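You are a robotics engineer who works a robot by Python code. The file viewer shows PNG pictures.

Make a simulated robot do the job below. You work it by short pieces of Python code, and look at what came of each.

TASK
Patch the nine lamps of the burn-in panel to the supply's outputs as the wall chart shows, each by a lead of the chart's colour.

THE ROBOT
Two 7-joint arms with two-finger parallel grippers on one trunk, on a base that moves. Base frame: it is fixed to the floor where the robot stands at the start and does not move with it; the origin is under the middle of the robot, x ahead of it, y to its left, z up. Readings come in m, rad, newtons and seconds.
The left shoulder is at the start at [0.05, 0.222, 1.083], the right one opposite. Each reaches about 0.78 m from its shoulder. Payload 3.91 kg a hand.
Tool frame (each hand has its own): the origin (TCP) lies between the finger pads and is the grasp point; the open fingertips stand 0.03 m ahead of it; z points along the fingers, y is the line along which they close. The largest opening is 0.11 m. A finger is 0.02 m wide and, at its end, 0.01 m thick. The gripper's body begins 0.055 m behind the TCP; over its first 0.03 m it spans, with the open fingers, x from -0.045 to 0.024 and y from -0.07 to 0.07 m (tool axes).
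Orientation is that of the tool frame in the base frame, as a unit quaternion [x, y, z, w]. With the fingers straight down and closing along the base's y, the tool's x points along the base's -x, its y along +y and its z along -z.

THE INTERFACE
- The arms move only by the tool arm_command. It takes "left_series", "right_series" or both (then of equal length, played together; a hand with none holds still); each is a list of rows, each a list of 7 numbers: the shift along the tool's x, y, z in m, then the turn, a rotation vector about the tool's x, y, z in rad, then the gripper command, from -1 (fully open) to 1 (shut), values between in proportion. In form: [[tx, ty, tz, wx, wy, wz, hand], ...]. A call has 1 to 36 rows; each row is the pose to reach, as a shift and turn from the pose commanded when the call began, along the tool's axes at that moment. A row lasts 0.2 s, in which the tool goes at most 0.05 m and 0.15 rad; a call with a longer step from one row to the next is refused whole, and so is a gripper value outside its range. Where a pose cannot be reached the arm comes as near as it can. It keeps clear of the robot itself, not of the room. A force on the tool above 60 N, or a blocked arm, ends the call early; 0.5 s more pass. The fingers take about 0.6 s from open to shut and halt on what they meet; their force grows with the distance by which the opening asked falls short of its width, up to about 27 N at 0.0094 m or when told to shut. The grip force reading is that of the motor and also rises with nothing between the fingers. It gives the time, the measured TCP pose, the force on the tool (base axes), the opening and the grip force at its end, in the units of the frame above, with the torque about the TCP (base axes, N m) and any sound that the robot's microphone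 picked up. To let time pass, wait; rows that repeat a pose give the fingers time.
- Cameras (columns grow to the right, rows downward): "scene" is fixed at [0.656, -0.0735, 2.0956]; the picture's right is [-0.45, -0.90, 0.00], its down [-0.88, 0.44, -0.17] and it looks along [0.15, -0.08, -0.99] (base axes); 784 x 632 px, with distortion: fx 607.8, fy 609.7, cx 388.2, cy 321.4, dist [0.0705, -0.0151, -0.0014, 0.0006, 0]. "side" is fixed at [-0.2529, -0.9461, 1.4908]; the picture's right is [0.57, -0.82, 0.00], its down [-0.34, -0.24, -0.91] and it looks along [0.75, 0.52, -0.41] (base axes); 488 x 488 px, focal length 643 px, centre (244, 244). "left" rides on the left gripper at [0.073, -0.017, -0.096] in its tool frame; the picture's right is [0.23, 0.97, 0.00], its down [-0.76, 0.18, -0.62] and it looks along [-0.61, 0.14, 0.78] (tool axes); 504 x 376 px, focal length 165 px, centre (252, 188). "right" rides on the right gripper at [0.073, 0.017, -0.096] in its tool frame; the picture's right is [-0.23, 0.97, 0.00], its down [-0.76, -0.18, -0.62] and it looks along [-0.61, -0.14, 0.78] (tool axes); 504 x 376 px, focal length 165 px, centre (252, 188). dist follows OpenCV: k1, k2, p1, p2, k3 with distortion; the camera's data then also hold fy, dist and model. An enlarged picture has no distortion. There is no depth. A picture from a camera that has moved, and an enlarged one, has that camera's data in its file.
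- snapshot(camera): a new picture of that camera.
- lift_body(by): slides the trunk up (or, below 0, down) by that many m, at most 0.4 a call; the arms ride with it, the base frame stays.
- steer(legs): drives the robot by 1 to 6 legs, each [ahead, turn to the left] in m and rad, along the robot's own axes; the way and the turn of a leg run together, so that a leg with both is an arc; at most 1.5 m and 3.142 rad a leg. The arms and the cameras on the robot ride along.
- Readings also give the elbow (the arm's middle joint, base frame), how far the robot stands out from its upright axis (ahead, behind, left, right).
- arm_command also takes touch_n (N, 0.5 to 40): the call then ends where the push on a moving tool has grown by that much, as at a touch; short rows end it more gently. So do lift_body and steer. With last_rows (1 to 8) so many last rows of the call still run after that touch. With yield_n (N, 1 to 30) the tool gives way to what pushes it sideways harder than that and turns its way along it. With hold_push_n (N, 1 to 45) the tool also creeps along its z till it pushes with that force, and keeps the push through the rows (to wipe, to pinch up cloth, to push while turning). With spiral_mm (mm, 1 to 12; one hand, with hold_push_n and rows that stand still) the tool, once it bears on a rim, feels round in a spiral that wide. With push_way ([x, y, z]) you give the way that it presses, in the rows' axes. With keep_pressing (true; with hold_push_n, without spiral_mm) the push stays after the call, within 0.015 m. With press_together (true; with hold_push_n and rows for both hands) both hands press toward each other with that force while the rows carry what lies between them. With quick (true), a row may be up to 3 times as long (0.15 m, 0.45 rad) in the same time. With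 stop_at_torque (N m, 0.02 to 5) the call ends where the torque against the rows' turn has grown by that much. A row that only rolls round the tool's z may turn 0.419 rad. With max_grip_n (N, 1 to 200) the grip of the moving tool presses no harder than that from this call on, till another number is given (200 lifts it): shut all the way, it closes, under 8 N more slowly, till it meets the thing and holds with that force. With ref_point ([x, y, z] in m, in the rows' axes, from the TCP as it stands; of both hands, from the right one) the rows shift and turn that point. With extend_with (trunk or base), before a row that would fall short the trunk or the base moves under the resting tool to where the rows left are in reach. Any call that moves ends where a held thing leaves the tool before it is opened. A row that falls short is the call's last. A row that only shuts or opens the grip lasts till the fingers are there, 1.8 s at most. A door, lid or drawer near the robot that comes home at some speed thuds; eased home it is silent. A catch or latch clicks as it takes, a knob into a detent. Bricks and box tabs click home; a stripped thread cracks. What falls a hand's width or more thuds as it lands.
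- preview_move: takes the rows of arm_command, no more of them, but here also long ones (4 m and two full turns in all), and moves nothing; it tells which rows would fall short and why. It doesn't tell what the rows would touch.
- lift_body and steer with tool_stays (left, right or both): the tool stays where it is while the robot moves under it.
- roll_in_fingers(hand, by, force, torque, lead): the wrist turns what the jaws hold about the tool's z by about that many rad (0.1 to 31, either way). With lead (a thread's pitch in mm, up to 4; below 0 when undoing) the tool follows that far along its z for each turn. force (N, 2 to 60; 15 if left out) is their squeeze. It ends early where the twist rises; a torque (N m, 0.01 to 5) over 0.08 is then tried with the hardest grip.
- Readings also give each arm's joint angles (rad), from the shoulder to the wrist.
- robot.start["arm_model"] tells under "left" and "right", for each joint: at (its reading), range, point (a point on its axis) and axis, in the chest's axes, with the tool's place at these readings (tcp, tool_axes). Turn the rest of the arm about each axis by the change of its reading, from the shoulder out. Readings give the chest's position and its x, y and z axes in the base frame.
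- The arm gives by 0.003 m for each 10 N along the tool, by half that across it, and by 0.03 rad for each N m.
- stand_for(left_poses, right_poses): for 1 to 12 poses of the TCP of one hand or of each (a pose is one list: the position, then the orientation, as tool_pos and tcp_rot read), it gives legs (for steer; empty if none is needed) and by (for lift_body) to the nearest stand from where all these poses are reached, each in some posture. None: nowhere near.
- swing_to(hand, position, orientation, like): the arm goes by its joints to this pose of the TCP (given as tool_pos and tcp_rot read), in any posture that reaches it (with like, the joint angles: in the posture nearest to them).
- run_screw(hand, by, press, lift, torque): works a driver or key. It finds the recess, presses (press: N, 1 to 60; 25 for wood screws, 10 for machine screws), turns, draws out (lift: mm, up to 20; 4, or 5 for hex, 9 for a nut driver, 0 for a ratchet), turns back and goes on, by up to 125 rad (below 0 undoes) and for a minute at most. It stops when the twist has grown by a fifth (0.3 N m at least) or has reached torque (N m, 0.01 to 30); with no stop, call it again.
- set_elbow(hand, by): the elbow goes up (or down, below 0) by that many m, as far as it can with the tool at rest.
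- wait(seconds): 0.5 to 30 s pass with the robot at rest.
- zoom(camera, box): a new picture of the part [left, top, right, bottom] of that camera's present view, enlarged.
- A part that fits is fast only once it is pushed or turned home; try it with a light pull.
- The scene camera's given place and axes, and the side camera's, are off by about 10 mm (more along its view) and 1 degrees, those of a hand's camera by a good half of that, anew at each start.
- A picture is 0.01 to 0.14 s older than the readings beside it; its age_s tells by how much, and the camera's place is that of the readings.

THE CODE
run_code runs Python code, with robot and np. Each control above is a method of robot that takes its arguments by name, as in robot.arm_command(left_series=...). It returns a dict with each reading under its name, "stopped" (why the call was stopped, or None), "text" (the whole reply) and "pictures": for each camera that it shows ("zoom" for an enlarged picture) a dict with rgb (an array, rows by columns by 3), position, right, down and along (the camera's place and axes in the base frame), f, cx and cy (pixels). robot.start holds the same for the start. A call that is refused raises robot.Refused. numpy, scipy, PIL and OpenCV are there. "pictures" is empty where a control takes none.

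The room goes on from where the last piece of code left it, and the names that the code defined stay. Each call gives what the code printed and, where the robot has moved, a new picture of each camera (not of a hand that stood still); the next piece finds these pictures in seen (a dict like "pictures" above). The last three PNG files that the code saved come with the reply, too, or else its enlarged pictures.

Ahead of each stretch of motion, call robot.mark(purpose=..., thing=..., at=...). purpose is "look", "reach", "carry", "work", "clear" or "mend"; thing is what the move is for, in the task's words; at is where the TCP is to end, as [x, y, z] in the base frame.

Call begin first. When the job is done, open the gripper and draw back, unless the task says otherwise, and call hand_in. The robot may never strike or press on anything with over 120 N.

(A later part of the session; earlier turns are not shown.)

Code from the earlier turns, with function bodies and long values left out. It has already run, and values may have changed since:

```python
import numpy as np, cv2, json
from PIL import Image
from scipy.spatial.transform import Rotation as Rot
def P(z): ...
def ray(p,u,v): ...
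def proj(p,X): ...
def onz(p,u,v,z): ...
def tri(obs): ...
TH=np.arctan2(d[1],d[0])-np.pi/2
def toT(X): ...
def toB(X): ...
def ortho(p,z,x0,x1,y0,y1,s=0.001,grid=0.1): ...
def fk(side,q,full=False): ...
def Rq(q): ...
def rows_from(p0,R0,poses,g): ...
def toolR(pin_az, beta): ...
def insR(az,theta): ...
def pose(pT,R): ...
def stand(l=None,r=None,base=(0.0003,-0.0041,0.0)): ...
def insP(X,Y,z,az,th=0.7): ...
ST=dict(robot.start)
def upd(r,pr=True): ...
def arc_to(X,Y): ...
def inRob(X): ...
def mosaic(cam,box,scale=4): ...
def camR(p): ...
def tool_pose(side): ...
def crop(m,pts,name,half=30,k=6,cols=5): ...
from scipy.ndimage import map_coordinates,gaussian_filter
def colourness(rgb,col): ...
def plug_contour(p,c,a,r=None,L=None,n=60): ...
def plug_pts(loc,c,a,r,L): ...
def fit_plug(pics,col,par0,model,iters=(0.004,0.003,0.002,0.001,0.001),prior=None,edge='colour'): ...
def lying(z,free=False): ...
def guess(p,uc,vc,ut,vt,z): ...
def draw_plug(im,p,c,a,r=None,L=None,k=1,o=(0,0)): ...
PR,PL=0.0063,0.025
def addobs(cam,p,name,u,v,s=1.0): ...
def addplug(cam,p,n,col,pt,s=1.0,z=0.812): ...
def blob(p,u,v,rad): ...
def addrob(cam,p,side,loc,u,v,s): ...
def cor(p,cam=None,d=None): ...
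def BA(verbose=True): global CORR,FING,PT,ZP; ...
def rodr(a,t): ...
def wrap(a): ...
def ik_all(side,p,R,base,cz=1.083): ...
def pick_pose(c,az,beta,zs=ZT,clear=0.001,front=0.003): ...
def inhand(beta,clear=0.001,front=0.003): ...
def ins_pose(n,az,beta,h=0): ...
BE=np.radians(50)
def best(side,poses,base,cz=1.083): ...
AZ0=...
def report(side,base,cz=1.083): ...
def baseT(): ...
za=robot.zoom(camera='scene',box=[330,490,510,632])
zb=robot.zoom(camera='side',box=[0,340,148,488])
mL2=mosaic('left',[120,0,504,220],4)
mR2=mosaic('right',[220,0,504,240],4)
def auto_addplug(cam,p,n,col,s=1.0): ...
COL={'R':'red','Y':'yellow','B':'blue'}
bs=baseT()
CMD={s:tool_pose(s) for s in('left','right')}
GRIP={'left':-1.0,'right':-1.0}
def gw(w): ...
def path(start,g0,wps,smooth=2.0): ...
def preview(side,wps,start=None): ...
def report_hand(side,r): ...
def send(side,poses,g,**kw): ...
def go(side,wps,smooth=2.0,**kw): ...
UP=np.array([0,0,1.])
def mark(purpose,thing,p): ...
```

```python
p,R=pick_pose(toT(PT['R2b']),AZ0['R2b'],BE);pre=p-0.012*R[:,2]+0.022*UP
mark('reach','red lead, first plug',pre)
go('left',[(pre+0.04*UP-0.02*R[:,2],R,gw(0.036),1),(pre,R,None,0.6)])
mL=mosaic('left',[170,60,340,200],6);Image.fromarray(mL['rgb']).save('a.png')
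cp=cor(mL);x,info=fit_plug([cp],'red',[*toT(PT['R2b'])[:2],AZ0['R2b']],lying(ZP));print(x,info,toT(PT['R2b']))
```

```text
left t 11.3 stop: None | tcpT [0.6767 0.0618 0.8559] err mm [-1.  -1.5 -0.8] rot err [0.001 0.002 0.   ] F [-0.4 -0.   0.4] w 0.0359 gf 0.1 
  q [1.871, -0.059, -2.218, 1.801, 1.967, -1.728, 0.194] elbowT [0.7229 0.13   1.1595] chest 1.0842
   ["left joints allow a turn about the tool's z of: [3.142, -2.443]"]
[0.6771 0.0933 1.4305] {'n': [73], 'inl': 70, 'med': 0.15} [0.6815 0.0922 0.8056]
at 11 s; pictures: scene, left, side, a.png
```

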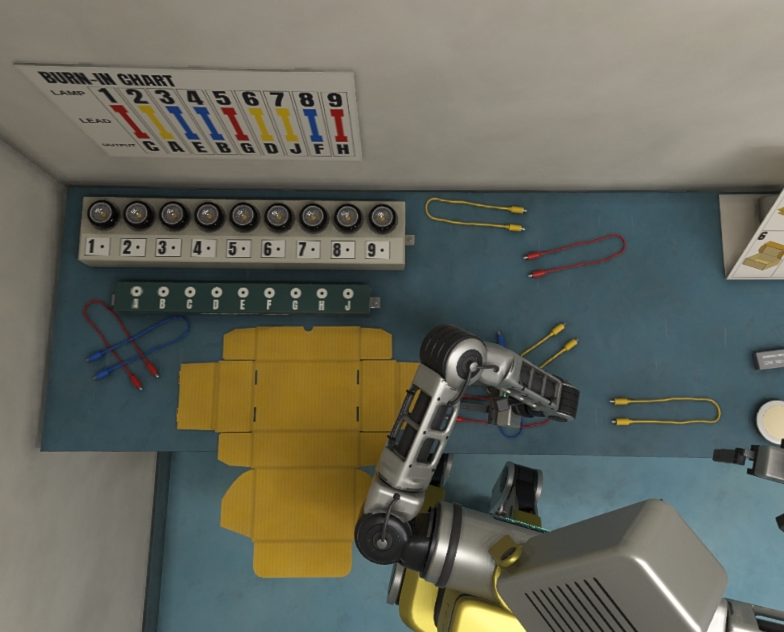

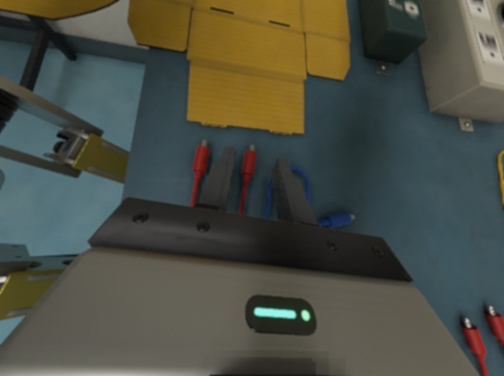

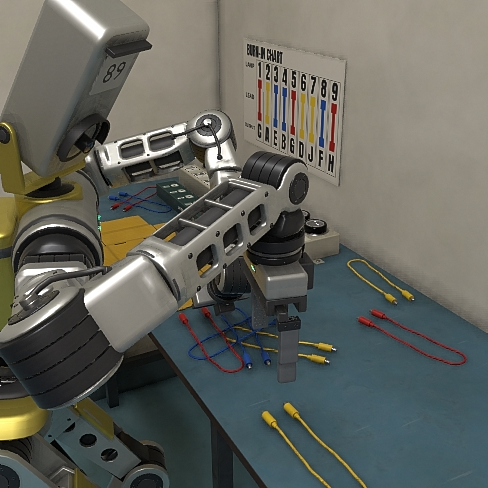

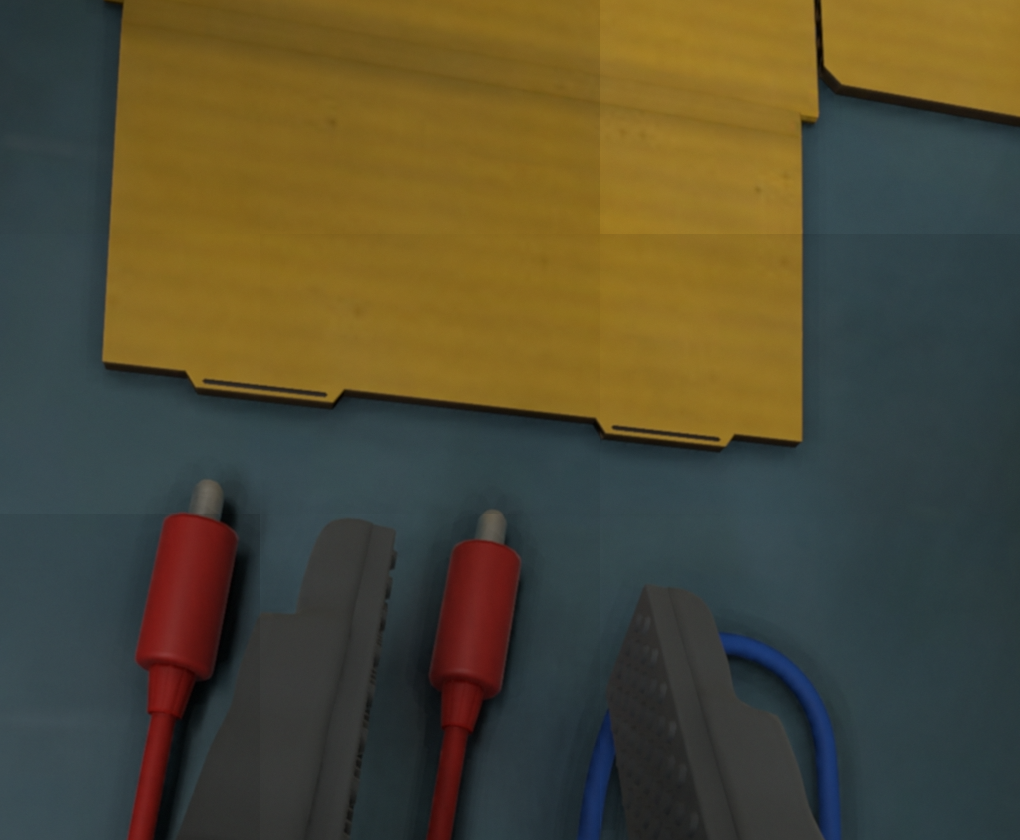

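```python
for n in ['R2a','R2b']: auto_addplug('left',mL,n,'red',1.5)
addobs('left',mL,'cb1',103,360,1.5);addobs('left',mL,'cb2',803,441,1.5)
w=ST['left_grip_width']/2
addrob('left',mL,'left',(1,-w),396,528,3);addrob('left',mL,'left',(1,w),645,585,3);addrob('left',mL,'left',(-1,w),608,692,3)
mLb=mosaic('left',[310,0,504,376],3)
for n in ['B2a','R1a','R1b']: auto_addplug('left',mLb,n,COL[n[0]],1.5)
cp=cor(mLb);pp={n:tuple(proj(cp,PT[n])) for n in ('scr','9','8')};print(pp)
crop(mLb,pp,'a.png',30,5,3)
BA();print(toT(PT['R2b']))
```

```text
left R2a [-0.0036  0.0012] 1.46 {'n': [72], 'inl': 65, 'med': 0.12}
left R2b [-0.0044  0.0012] 1.43 {'n': [73], 'inl': 70, 'med': 0.15}
left B2a [-0.0063  0.0016] 0.21 {'n': [70], 'inl': 47, 'med': 0.28}
left R1a [-0.0032 -0.0025] 1.88 {'n': [12], 'inl': 9, 'med': 0.18}
left R1b [-0.0047 -0.0018] 1.96 {'n': [11], 'inl': 9, 'med': 0.16}
{'scr': (np.float64(489.65335789769335), np.float64(372.708627625687)), '9': (np.float64(565.4773409125854), np.float64(161.9260505816631)), '8': (np.float64(524.8876288096859), np.float64(25.405646552837197))}
scene [ 0.0003  0.0042 -0.0162  0.0017 -0.001   0.0095]
side [-0.002   0.0043  0.0086 -0.0024  0.0075  0.0099]
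left [-0.0031  0.0034 -0.0026 -0.0043  0.003  -0.002 ]
right [ 0.0059  0.0011  0.0049  0.0051  0.0032 -0.0055]
rows [ 0.9901  0.8396 -0.0007 -0.074   0.8544  0.8974  0.7684 -0.0006 -0.056   0.8396  0.8061  0.0096  0.029 ] 
sd [0.0015 0.0025 0.0001 0.0002 0.0011 0.0013 0.0023 0.0001 0.0002 0.0011 0.0012 0.0002 0.0006]
pic noise [0.0015 0.0009 0.0012 0.0008 0.0009 0.0014]
worst [] rms 0.50178152425053
[0.6799 0.0934 0.8062]
at 11 s; pictures: a.png
```

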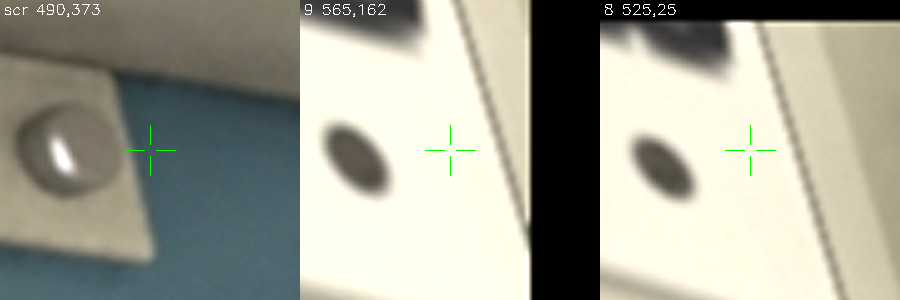

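```python
addobs('left',mLb,'scr',473.5,372.5,2);addobs('left',mLb,'9',*blob(mLb,546.5,163.6,11),1);addobs('left',mLb,'8',*blob(mLb,507.5,29,11),1)
BA();print(toT(PT['R2b']))
cp=cor(mL);x,info=fit_plug([cp],'red',[*toT(PT['R2b'])[:2],AZ0['R2b']],lying(ZP));print(x,info)
p,R=tool_pose('left');print('cam in tool',R.T@(mL['position']-p),R.T@(cp['position']-p))
print(R.T@camR(mL))
for i in range(3):
    s=robot.snapshot(camera='left');print(s['pictures']['left']['position'],s['pictures']['left']['along'],[k for k in s])
```

```text
scene [ 0.0007  0.0041 -0.016   0.0016 -0.0012  0.0096]
side [-0.0022  0.0044  0.0089 -0.0021  0.0076  0.0098]
left [-0.003   0.0033 -0.0027 -0.0053  0.0023 -0.0022]
right [ 0.0059  0.0011  0.0049  0.0048  0.0033 -0.0054]
rows [ 0.99    0.8391 -0.0008 -0.0739  0.8548  0.8974  0.768  -0.0006 -0.0559  0.8399  0.8064  0.0096  0.029 ] 
sd [0.0015 0.0024 0.0001 0.0002 0.001  0.0013 0.0022 0.0001 0.0001 0.0011 0.0011 0.0002 0.0006]
pic noise [0.0015 0.0009 0.0011 0.0008 0.0006 0.0014]
worst [] rms 0.5017074843501388
[0.6798 0.0932 0.8065]
[0.6784 0.0932 1.4327] {'n': [72], 'inl': 71, 'med': 0.13}
cam in tool [ 0.0724 -0.0176 -0.0948] [ 0.0708 -0.0204 -0.099 ]
[[ 0.2271 -0.7621 -0.6063]
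 [ 0.9738  0.1772  0.1419]
 [-0.0006 -0.6227  0.7824]]
[ 0.602  -0.2635  0.9723] [ 0.2346  0.0945 -0.9674] ['stopped', 'text', 'taken', 'pictures']
[ 0.602  -0.2635  0.9723] [ 0.2346  0.0945 -0.9674] ['stopped', 'text', 'taken', 'pictures']
[ 0.602  -0.2635  0.9723] [ 0.2346  0.0945 -0.9674] ['stopped', 'text', 'taken', 'pictures']
at 11 s; pictures: none, as the robot has not moved
```

```python
ZT=0.800
MOUNT={}
for s,sg in(('left',1),('right',-1)):
    Rm=np.array([[sg*0.2271,0.9738,0.0],[-0.7622,sg*0.1777,-0.6225],[-0.6062,sg*0.1414,0.7827]]).T
    MOUNT[s]=(np.array([0.073,-sg*0.0166,-0.096]),Rot.from_matrix(Rm).as_matrix())
def handcam(side,pic,pose=None):
    p,R=pose or CMD[side];q=dict(pic);q['position']=p+R@MOUNT[side][0];q['right'],q['down'],q['along']=(R@MOUNT[side][1]).T
    return cor(q,side)
def settle(side,pic=None,k=0.5):
    """blend the readings into my estimate of the commanded pose"""
    p,R=tool_pose(side);cp,cR=CMD[side]
    if pic is not None:
        R2=camR(pic)@MOUNT[side][1].T;p=(p+np.array(pic['position'])-R2@MOUNT[side][0])/2
    CMD[side]=(cp+k*(p-cp),Rot.from_rotvec(k*Rot.from_matrix(R@cR.T).as_rotvec()).as_matrix()@cR)
settle('left',mL)
hc=handcam('left',mL);x,info=fit_plug([hc],'red',[*toT(PT['R2b'])[:2],AZ0['R2b']],lying(ZT+PR));print(x,info)
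p,R=pick_pose(x[:2],x[2],BE,ZT,0.003)
mark('reach','red lead, first plug',p-0.0025*UP)
go('left',[(p,R,None,0.4)],1.0)
poses=[(p-UP*0.0007*i,R) for i in range(1,11)]
r=send('left',poses,GRIP['left'],touch_n=2.5)
print('contact tcp z',ST['left_tool_pos'][2],'expected',p[2]-0.003)
mL=mosaic('left',[210,100,310,200],6);Image.fromarray(mL['rgb']).save('a.png')
```

```text
[0.6798 0.0941 1.4321] {'n': [72], 'inl': 70, 'med': 0.08}
left t 12.4 stop: None | tcpT [0.6785 0.0749 0.8292] err mm [ 1.4  0.5 -0.7] rot err [-0.005  0.003 -0.001] F [ 0.4  0.3 -0.5] w 0.0359 gf 0.1 
  q [1.822, -0.045, -2.265, 1.819, 1.904, -1.679, 0.208] elbowT [0.7265 0.1349 1.1469] chest 1.0842
   ["left joints allow a turn about the tool's z of: [3.142, -2.967]"]
left t 14.2 stop: stopped in row 6 (left hand): the force on the tool changed by as much as was asked; the commanded pose now lies on the row's line, as far along as the tool got | tcpT [0.6785 0.0744 0.8275] err mm [0. 0. 0.] rot err [0. 0. 0.] F [0.2 0.4 0.4] w 0.0353 gf 0.1 
  q [1.815, -0.051, -2.269, 1.81, 1.899, -1.679, 0.213] elbowT [0.7264 0.136  1.1428] chest 1.0842
   ["left joints allow a turn about the tool's z of: [3.142, -2.967]", "stopped in row 6 (left hand): the force on the tool changed by as much as was asked; the commanded pose now lies on the row's line, as far along as the tool got"]
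contact tcp z 0.8275 expected 0.8269440727217859
at 14 s; pictures: scene, left, side, a.png
```

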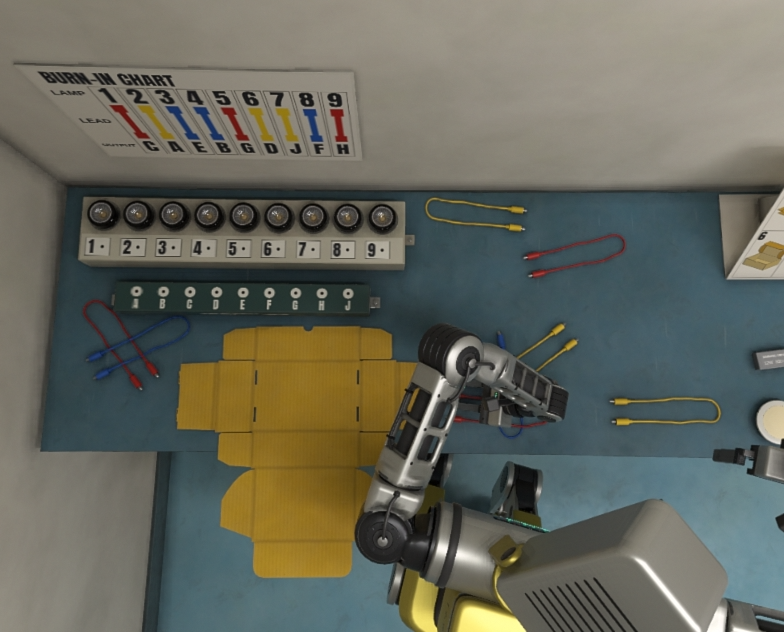

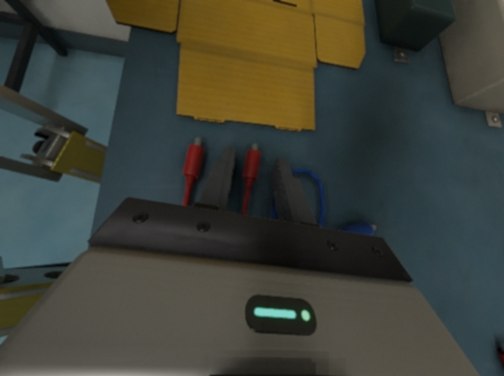

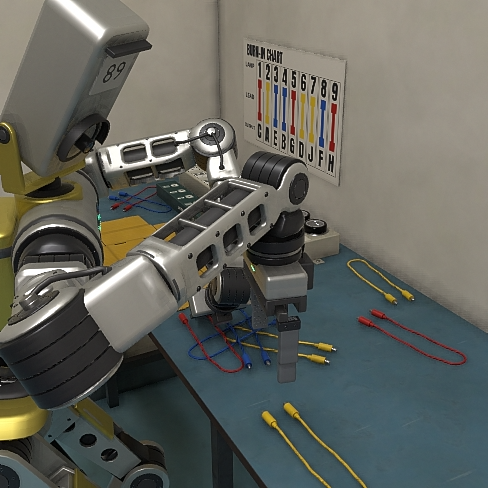

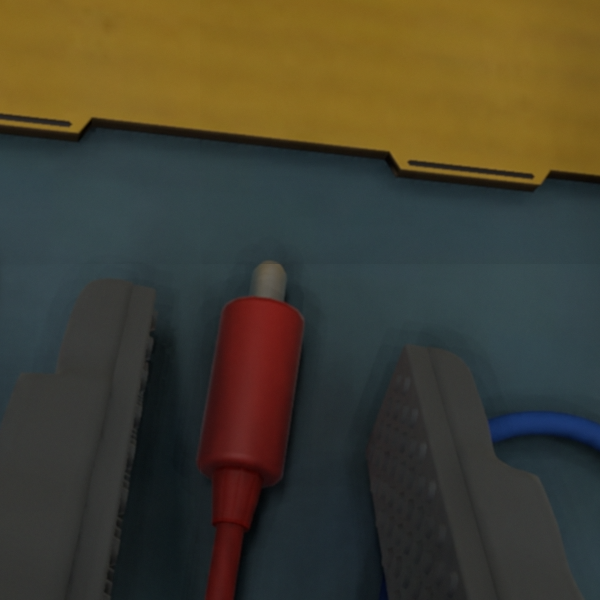

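```python
p,R=CMD['left']
mark('reach','red lead, first plug',p)
r=send('left',[(p,R)],1.0)
def inhand_fit(side,col,g=(-0.0037,0.029,np.radians(40)),save='a.png'):
    box=[215,95,315,200] if side=='left' else [189,95,289,200]
    m=mosaic(side,box,6);hc=handcam(side,m,(np.zeros(3),np.eye(3)))
    def mod(x): return np.array([x[0],x[3],x[1]]),np.array([np.sin(x[2]),x[4],np.cos(x[2])]),PR,PL
    x,info=fit_plug([hc],col,[*g,0,0],mod,prior=[0.002,0.002,0.1,0.0005,0.03])
    im=m['rgb'].copy();draw_plug(im,hc,*mod(x))
    c,a,_,_=mod(x);a=a/np.linalg.norm(a)
    for s in (0.0125,0.0205): cv2.circle(im,tuple(int(v) for v in proj(hc,c+a*s)),2,(255,255,0),-1)
    if save: Image.fromarray(im).save(save)
    print('in hand: centre',c,'tilt',round(np.degrees(x[2]),1),'side',round(x[4],3),info);return c,a,m
IH=inhand_fit('left','red')
```

```text
left t 14.8 stop: None | tcpT [0.6784 0.0744 0.8274] err mm [-0.1 -0.  -0.1] rot err [0. 0. 0.] F [ 0.1  0.7 -0.6] w 0.0114 gf 27.3 
  q [1.813, -0.051, -2.269, 1.81, 1.899, -1.679, 0.215] elbowT [0.7264 0.136  1.1428] chest 1.0842
   ['left_mean force: [0.09, -0.22, 0.81]', 'right_mean force: [-0.32, -0.11, 0.2]', "left joints allow a turn about the tool's z of: [3.142, -2.967]"]
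in hand: centre [-0.0036  0.0001  0.0287] tilt 36.5 side 0.001 {'n': [44], 'inl': 46, 'med': 0.08}
at 15 s; pictures: scene, left, side, a.png
```

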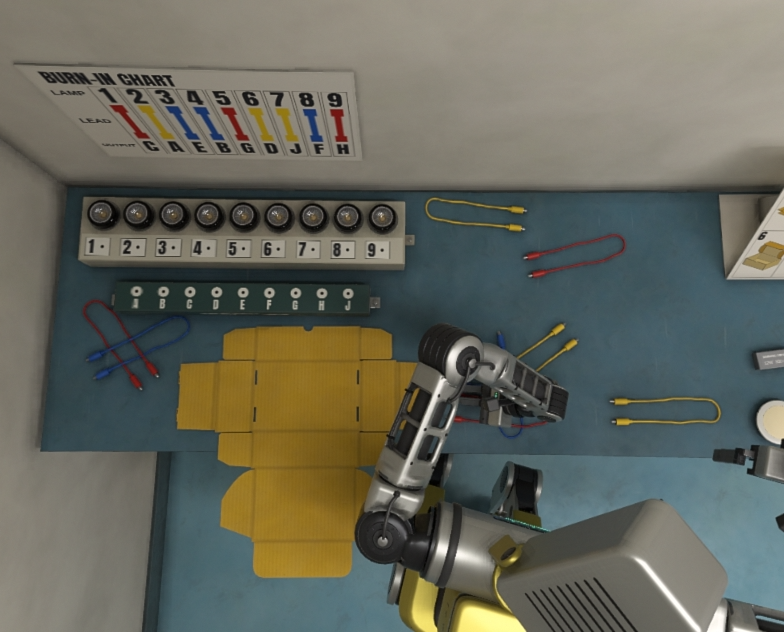

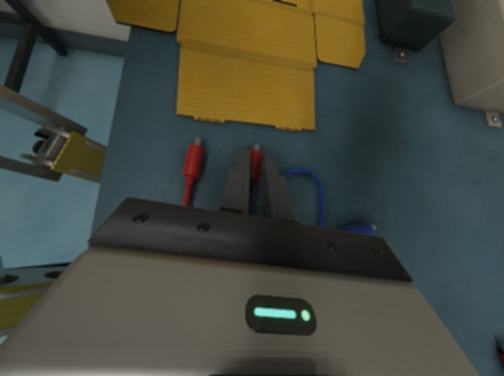

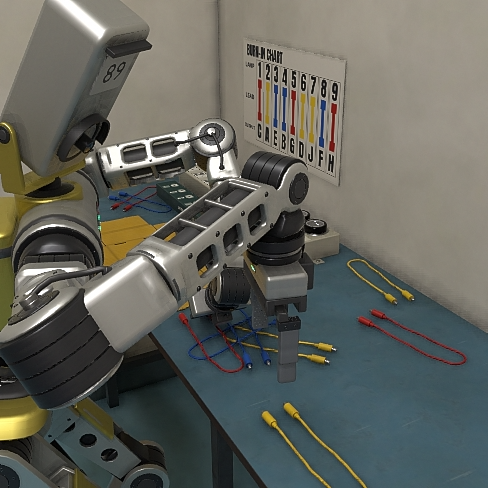

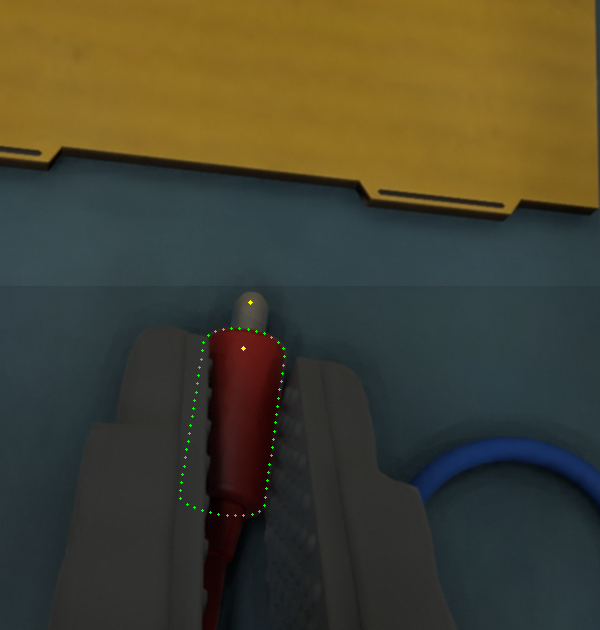

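```python
PIN=0.0095
HOLD={}
HOLD['left']=(np.array([-0.0036,0,0.0287]),np.radians(40))
def front(side):
    c,th=HOLD[side];a=np.array([np.sin(th),0,np.cos(th)]);return c+a*PL/2,a
def ins(side,S,az,h):
    f,a=front(side);R=insR(az,HOLD[side][1]);return np.array(S)+h*UP-R@f,R
def TR(az,be): return toolR(np.radians(az),np.radians(be))
p,R=CMD['left']
hov,Rh=ins('left',PT['G'],np.radians(15),0.022)
W=[(p+0.04*UP,R,None,0.5),(toB([0.69,0.12,0.98]),TR(100,30),None,1),(toB([0.73,0.27,1.09]),TR(140,0),None,1),(toB([0.80,0.40,1.09]),TR(180,-28),None,1),(hov+0.07*UP,Rh,None,0.9),(hov,Rh,None,0.5)]
_=preview('left',W)
```

```text
26 rows; step 1 : every row is in reach
at 15 s; pictures: scene, side
```

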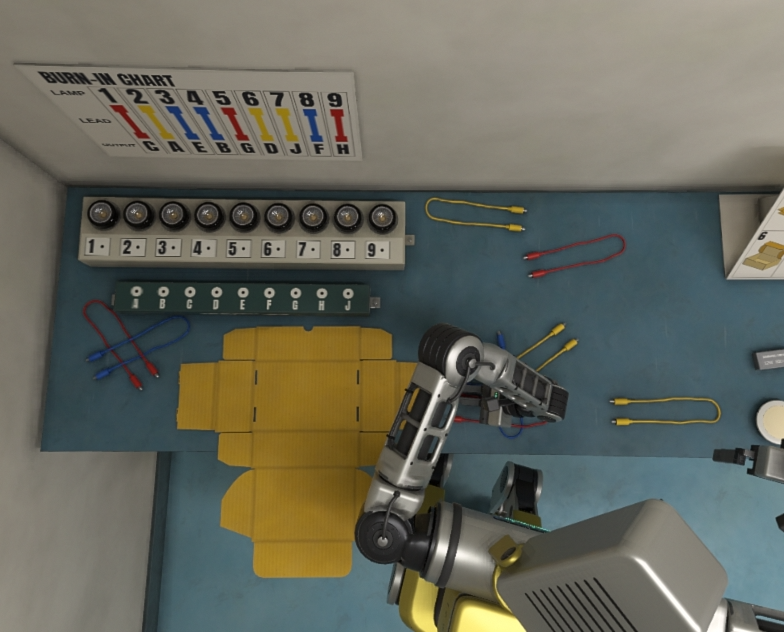

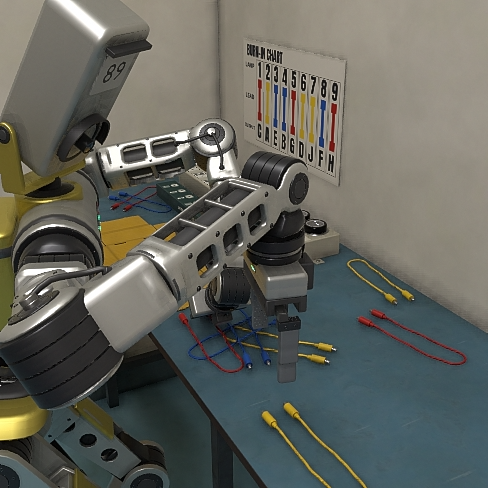

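```python
mark('carry','red lead to output G',hov)
go('left',W)
mL=mosaic('left',[200,70,330,200],6)
hc=handcam('left',mL);u,v=proj(hc,PT['G']);im=mL['rgb'].copy();cv2.circle(im,(int(u),int(v)),3,(0,255,0),-1)
p,R=CMD['left'];f,a=front('left');draw_plug(im,hc,p+R@HOLD['left'][0],R@a)
Image.fromarray(im).save('a.png');print(u,v)
```

```text
left t 20.4 stop: None | tcpT [0.8731 0.4273 0.8942] err mm [-0.4  0.4  0.2] rot err [0.002 0.001 0.003] F [-0.3  0.4  0. ] w 0.0113 gf 27.1 
  q [2.126, 1.775, -2.203, 2.042, 0.873, -1.103, 0.977] elbowT [0.5029 0.5324 1.0478] chest 1.0844
   ["left joints allow a turn about the tool's z of: [4.014, -2.094]"]
353.61480967934676 368.11904806515446
at 20 s; pictures: scene, left, side, a.png
```

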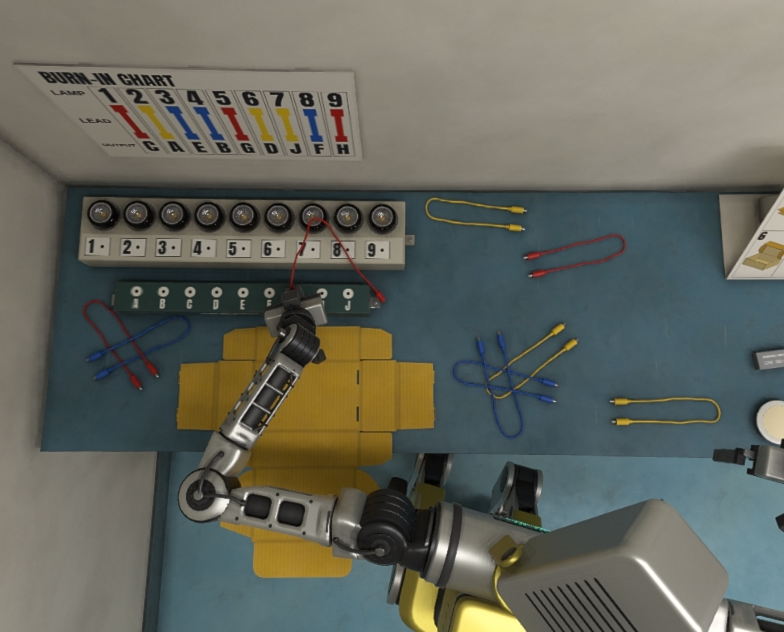

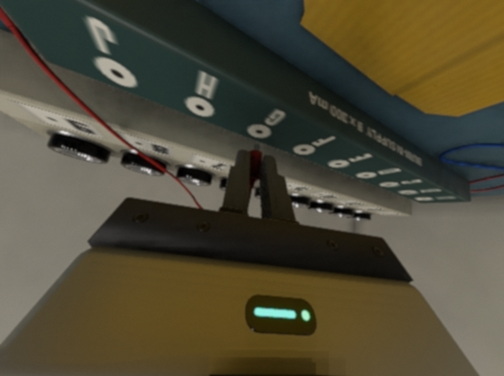

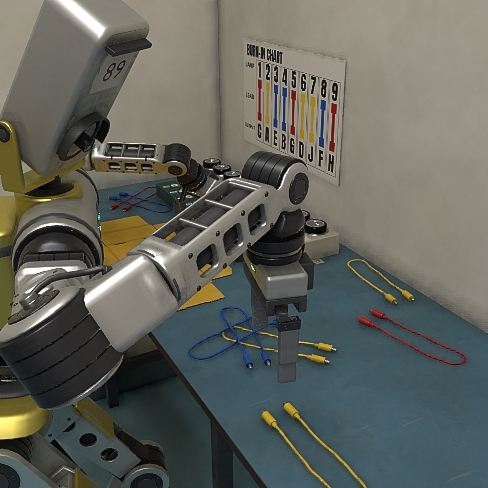

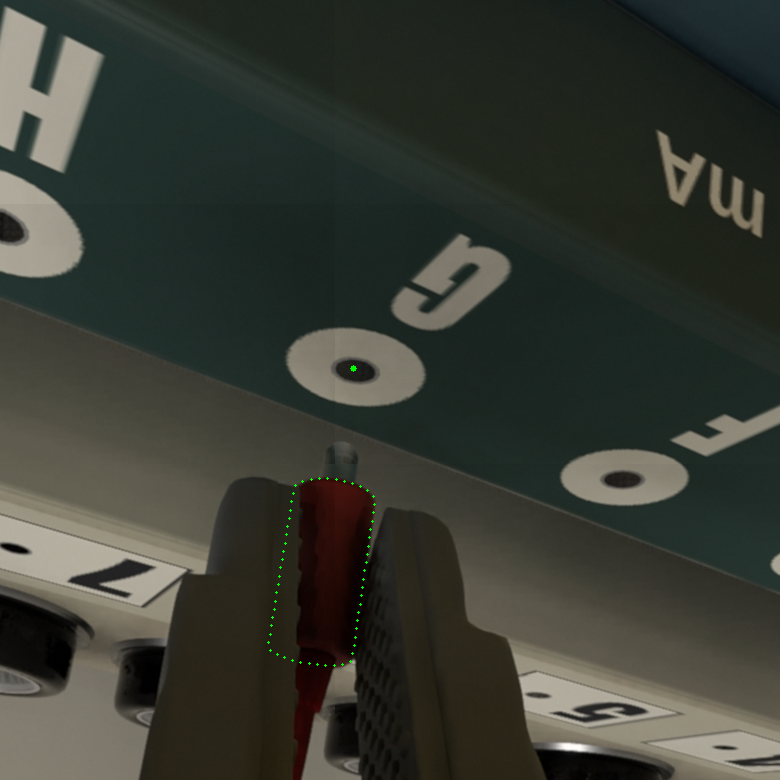

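```python
mS=mosaic('scene',[260,190,440,340],5);Image.fromarray(mS['rgb']).save('a.png')
mL3=mosaic('left',[0,0,504,230],3);Image.fromarray(mL3['rgb']).save('b.png')
def sock_fit(side,m,names,rad=0.0052):
    """hole centres in the picture, then the plane offset of the row from the hand's view"""
    hc=handcam(side,m);out={}
    for n in names:
        u,v=proj(hc,PT[n]);H,W_=m['rgb'].shape[:2]
        rp=rad*hc['f']/((PT[n]-hc['position'])@hc['along'])
        if not(rp+3<u<W_-rp-3 and rp+3<v<H-rp-3): continue
        g=gaussian_filter(m['rgb'].astype(np.float32).mean(-1),0.8)
        # rectify to the socket's plane, find the dark disc
        s=np.linspace(-0.010,0.010,101);A,B=np.meshgrid(s,s);X=PT[n]+np.stack([A,B,0*A],-1).reshape(-1,3)
        uv=proj(hc,X);t=map_coordinates(g,[uv[:,1],uv[:,0]],order=1,mode='nearest').reshape(101,101)
        rr=np.hypot(*np.mgrid[-25:26,-25:26])*0.0002;tpl=(rr>0.003).astype(np.float32)
        sc_=cv2.matchTemplate(t.astype(np.float32),tpl,cv2.TM_CCOEFF_NORMED);j,i=np.unravel_index(sc_.argmax(),sc_.shape)
        Xs=PT[n]+[s[i+25],s[j+25],0];out[n]=(Xs,proj(hc,Xs),float(sc_.max()))
        print(n,'off mm',np.round(toT(Xs-PT[n])[:2]*1000,1),'score',round(float(sc_.max()),2))
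    return out
o=sock_fit('left',mL3,'JHGFED78');o2=sock_fit('left',mL,'GF')
```

```text
J off mm [0.7 1.3] score 0.89
H off mm [0.4 0.9] score 0.9
G off mm [0.4 0.5] score 0.89
F off mm [ 0.2 -0.4] score 0.89
E off mm [-0.1 -1.2] score 0.86
D off mm [ 0.2 -2.1] score 0.87
7 off mm [-0.5  0.4] score 0.88
8 off mm [-0.2  1.3] score 0.88
G off mm [0.4 0.5] score 0.89
F off mm [ 0.4 -0.3] score 0.89
at 20 s; pictures: a.png, b.png
```

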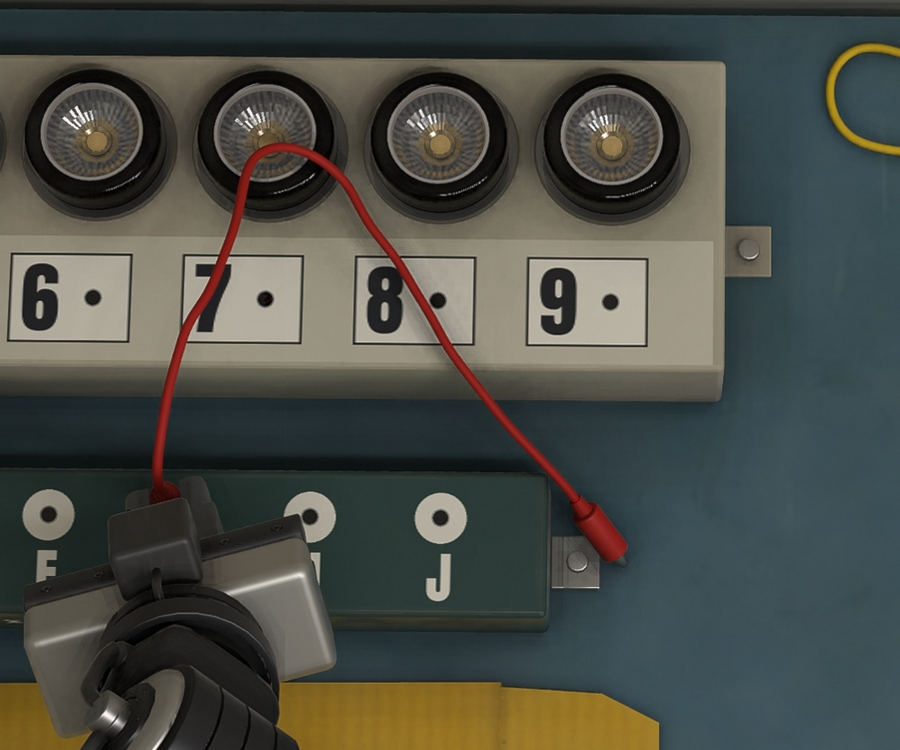

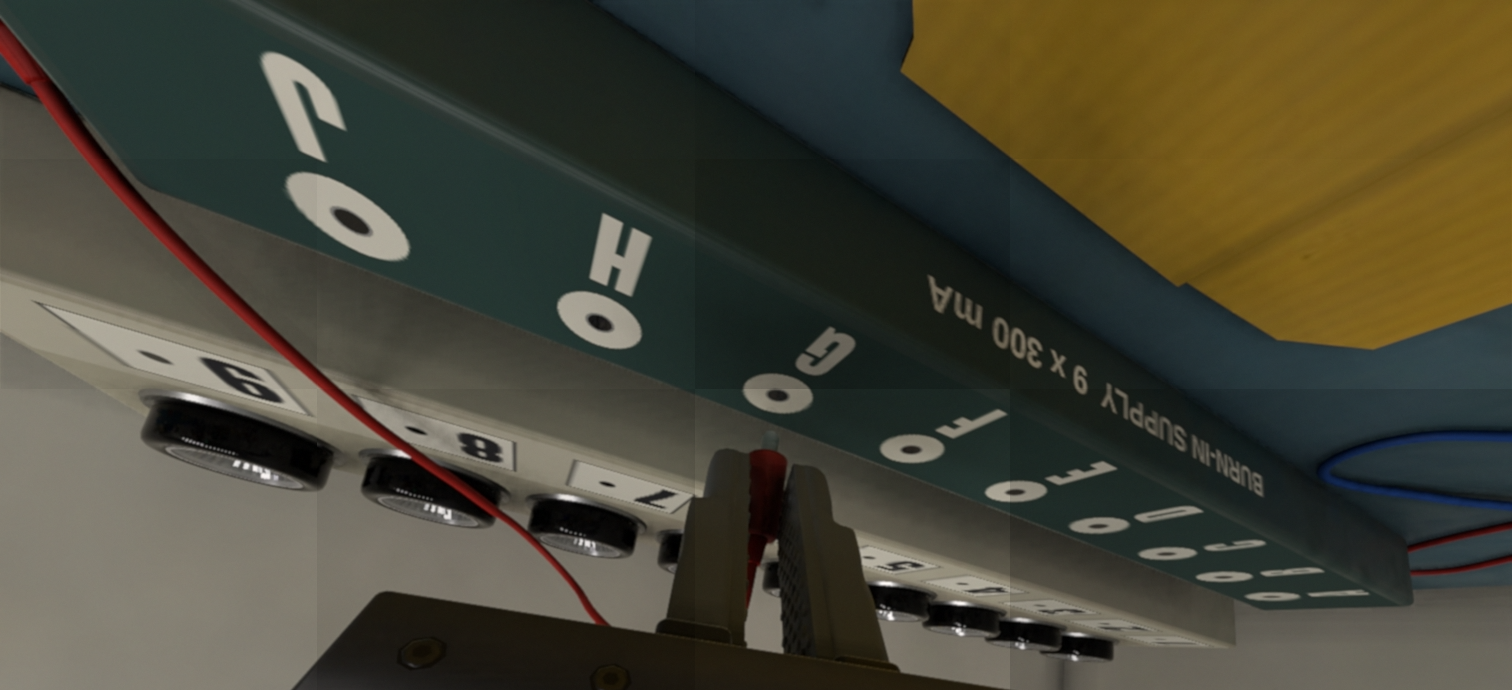

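```python
cS=cor(mS);hc=handcam('left',mL3);red=gaussian_filter(colourness(mL3['rgb'],'red'),2)
for uv in [(585,508),(572,495),(545,467),(500,417),(450,352),(405,275),(370,220),(345,180),(315,157)]:
    zs=np.arange(0.8,1.05,0.001);X=np.array([onz(cS,*uv,z) for z in zs]);q=proj(hc,X)
    v=map_coordinates(red,[q[:,1],q[:,0]],order=1);v[(q[:,0]>700)]=0;i=v.argmax();print(uv,toT(X[i]),round(v[i],2))
for uv in [(162,490),(165,420),(185,335),(212,290),(235,225),(250,160),(280,147)]: print(uv,[toT(onz(cS,*uv,z))[:2] for z in (0.9,0.95)])
def tilted(x): return toB([x[0],x[1],x[2]]),toB([np.cos(x[3])*np.cos(x[4]),np.sin(x[3])*np.cos(x[4]),-np.sin(x[4])]),PR,PL
g=guess(cS,602,534,625,567,0.812);x,info=fit_plug([cS],'red',[g[0],g[1],0.812,g[2],0.3],tilted,prior=[.01,.01,.002,.3,.5]);print(x,info)
zz=robot.zoom(camera='side',box=[180,150,360,290]);Image.fromarray(P(zz)['rgb']).save('a.png')
```

```text
(585, 508) [0.9005 0.2588 0.823 ] 0.35
(572, 495) [0.9045 0.2642 0.831 ] 1.0
(545, 467) [0.9143 0.2755 0.842 ] 1.0
(500, 417) [0.9333 0.2944 0.854 ] 1.0
(450, 352) [0.9591 0.3153 0.864 ] 0.98
(405, 275) [0.9917 0.3344 0.868 ] 1.0
(370, 220) [1.0151 0.3494 0.871 ] 1.0
(345, 180) [1.0322 0.3601 0.873 ] 0.84
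(315, 157) [1.0403 0.3723 0.879 ] 0.84
(162, 490) [array([0.891 , 0.4299]), array([0.8794, 0.4217])]
(165, 420) [array([0.9204, 0.4294]), array([0.9076, 0.4213])]
(185, 335) [array([0.9564, 0.4221]), array([0.9422, 0.4143])]
(212, 290) [array([0.9756, 0.4115]), array([0.9606, 0.404 ])]
(235, 225) [array([1.0036, 0.4026]), array([0.9874, 0.3955])]
(250, 160) [array([1.0317, 0.397 ]), array([1.0144, 0.3901])]
(280, 147) [array([1.0374, 0.3846]), array([1.0198, 0.3782])]
[ 0.8925  0.2524  0.812  -2.3924  0.7406] {'n': [74], 'inl': 75, 'med': 0.09}
at 20 s; pictures: a.png
```

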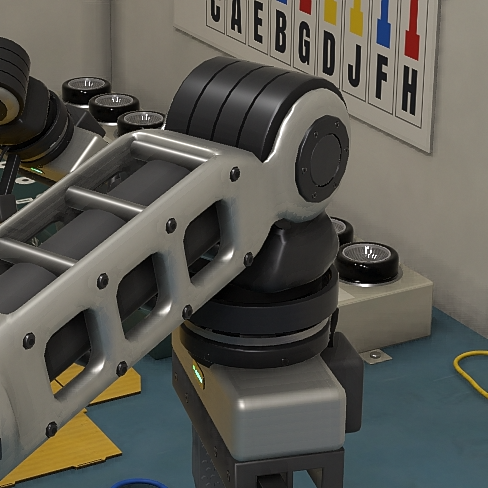

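```python
SOCK={'G':o2['G'][0]}
p,R=CMD['left']
top=toB([0.66,0.19,1.17])
W=[(p+0.06*UP,R,None,0.8),(toB([0.80,0.33,1.12]),TR(175,-25),None,1),(top,TR(150,-10),None,0.7)]
r=preview('left',W)
if 'every row' in r['text']:
    mark('mend','red lead: bring its free plug onto the cardboard',top)
    go('left',W,3.0)
    zz=robot.zoom(camera='scene',box=[300,260,520,440]);Image.fromarray(P(zz)['rgb']).save('a.png')
```

```text
15 rows; step 1 : every row is in reach
left t 23.8 stop: None | tcpT [0.66   0.1892 1.1708] err mm [ 0.  -0.8  0.8] rot err [0.005 0.001 0.001] F [-0.5 -0.  -0.2] w 0.0115 gf 27.0 
  q [2.548, 1.059, -1.555, 2.094, 2.335, -1.923, 0.946] elbowT [0.6093 0.4588 1.2178] chest 1.0842
   ["left joints allow a turn about the tool's z of: [4.014, -2.094]"]
at 24 s; pictures: scene, left, side, a.png
```

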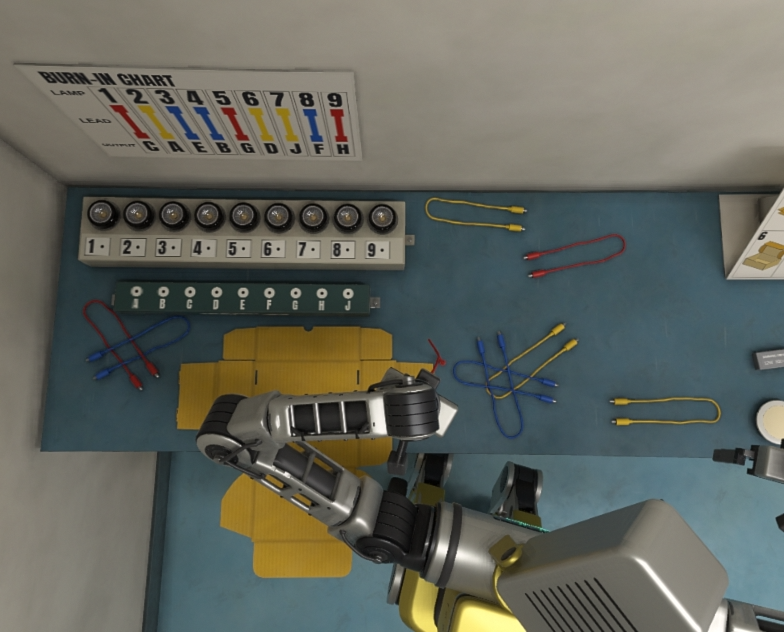

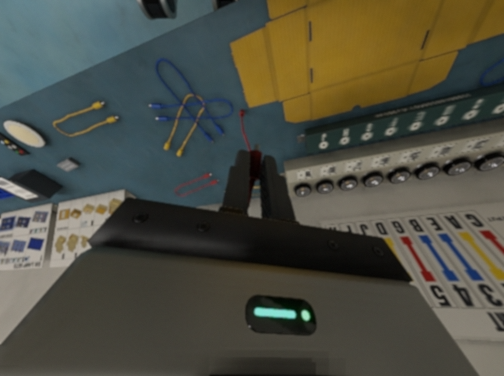

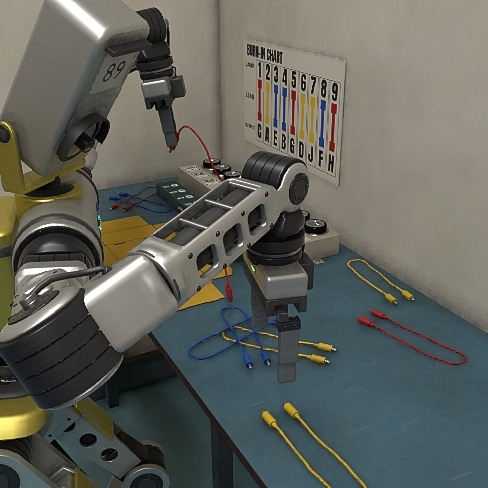

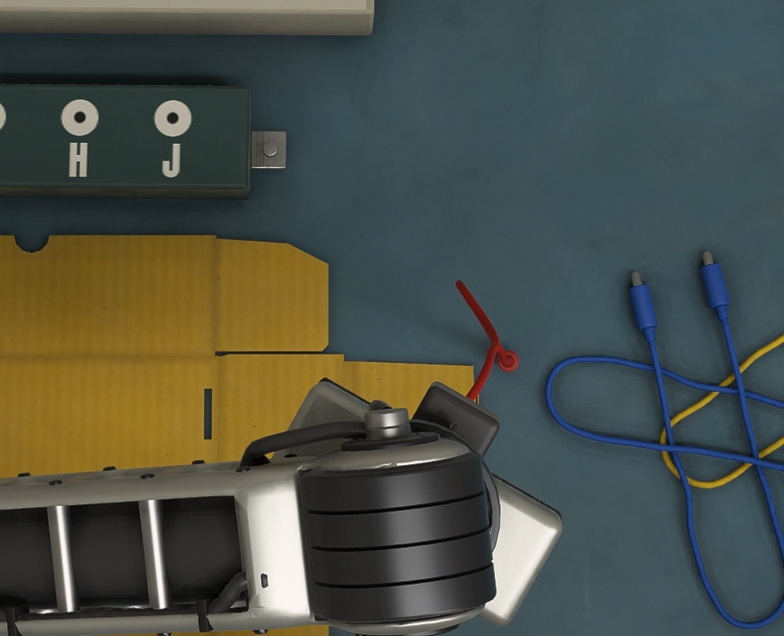

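```python
hov,Rh=ins('left',SOCK['G'],np.radians(-15),0.018)
W=[(toB([0.635,0.28,1.175]),TR(128,-20),None,0.6),(toB([0.67,0.31,1.11]),TR(132,-25),None,0.6),(toB([0.76,0.37,1.02]),TR(145,-33),None,0.8),(hov+0.035*UP,Rh,None,0.8),(hov,Rh,None,0.4)]
r=preview('left',W)
if 'every row' in r['text']:
    mark('carry','red lead to output G',hov)
    go('left',W,2.5)
    mL=mosaic('left',[200,70,330,200],6)
    o=sock_fit('left',mL,'G')
    IH=inhand_fit('left','red')
```

```text
19 rows; step 1 : left hand would fall short: row 6 (row 6: joint 1, 6 at its end (1 is at the shoulder); short by 0.009 m and 0.017 rad; another posture of the arm reaches the last pose; with extend_with the robot looks for a place from which the rows are in reach)
at 25 s; pictures: scene, side
```

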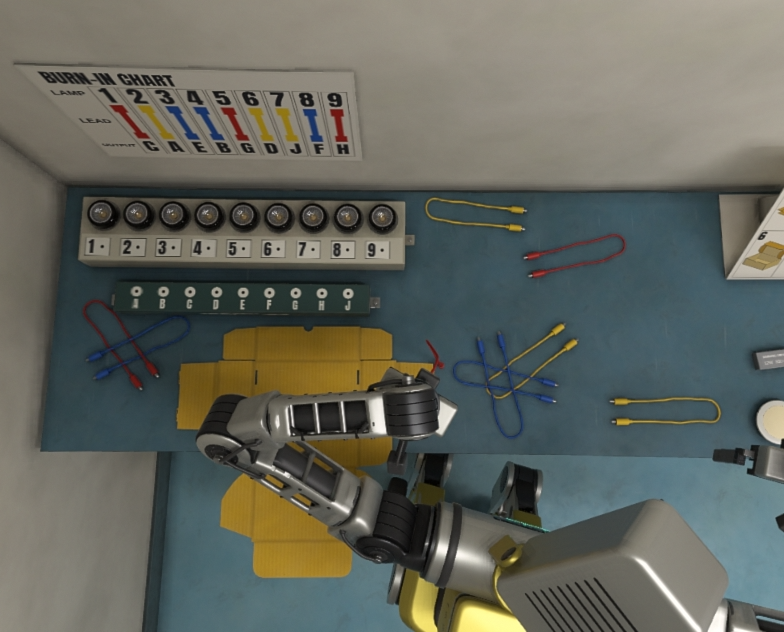

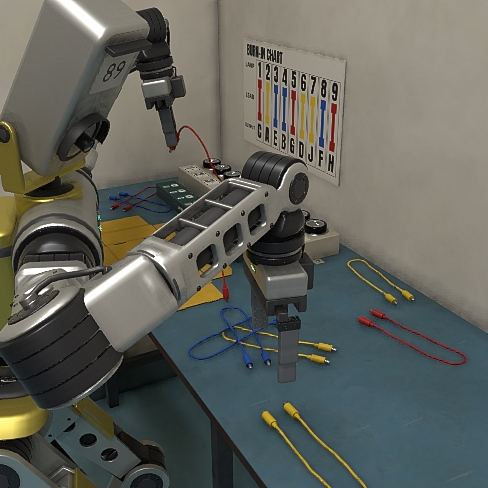

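```python
for b,X in ((-30,0.64),(-35,0.65),(-40,0.66)):
    W=[(toB([X,0.28,1.17]),TR(128,b),None,0.6),(toB([0.68,0.315,1.105]),TR(132,min(b,-33)),None,0.6),(toB([0.765,0.37,1.02]),TR(145,-38),None,0.8),(hov+0.035*UP,Rh,None,0.8),(hov,Rh,None,0.4)]
    r=preview('left',W)
    if 'every row' in r['text']:
        mark('carry','red lead to output G',hov)
        go('left',W,2.5)
        mL=mosaic('left',[200,70,330,200],6)
        o=sock_fit('left',mL,'G')
        IH=inhand_fit('left','red');break
```

```text
19 rows; step 1 : every row is in reach
left t 29.1 stop: None | tcpT [0.8716 0.4398 0.8893] err mm [-2.2  1.5 -0.7] rot err [-0.001  0.003 -0.001] F [-0.8 -0.2  0.4] w 0.0117 gf 26.8 
  q [2.293, 1.929, -2.248, 1.864, 1.339, -0.956, 0.017] elbowT [0.4735 0.5295 1.0152] chest 1.0863
   ["left joints allow a turn about the tool's z of: [2.967, -3.142]"]
G off mm [ 4.3 -1. ] score 0.85
in hand: centre [-0.0039 -0.      0.0288] tilt 37.2 side -0.0 {'n': [43], 'inl': 45, 'med': 0.06}
at 29 s; pictures: scene, left, side, a.png
```

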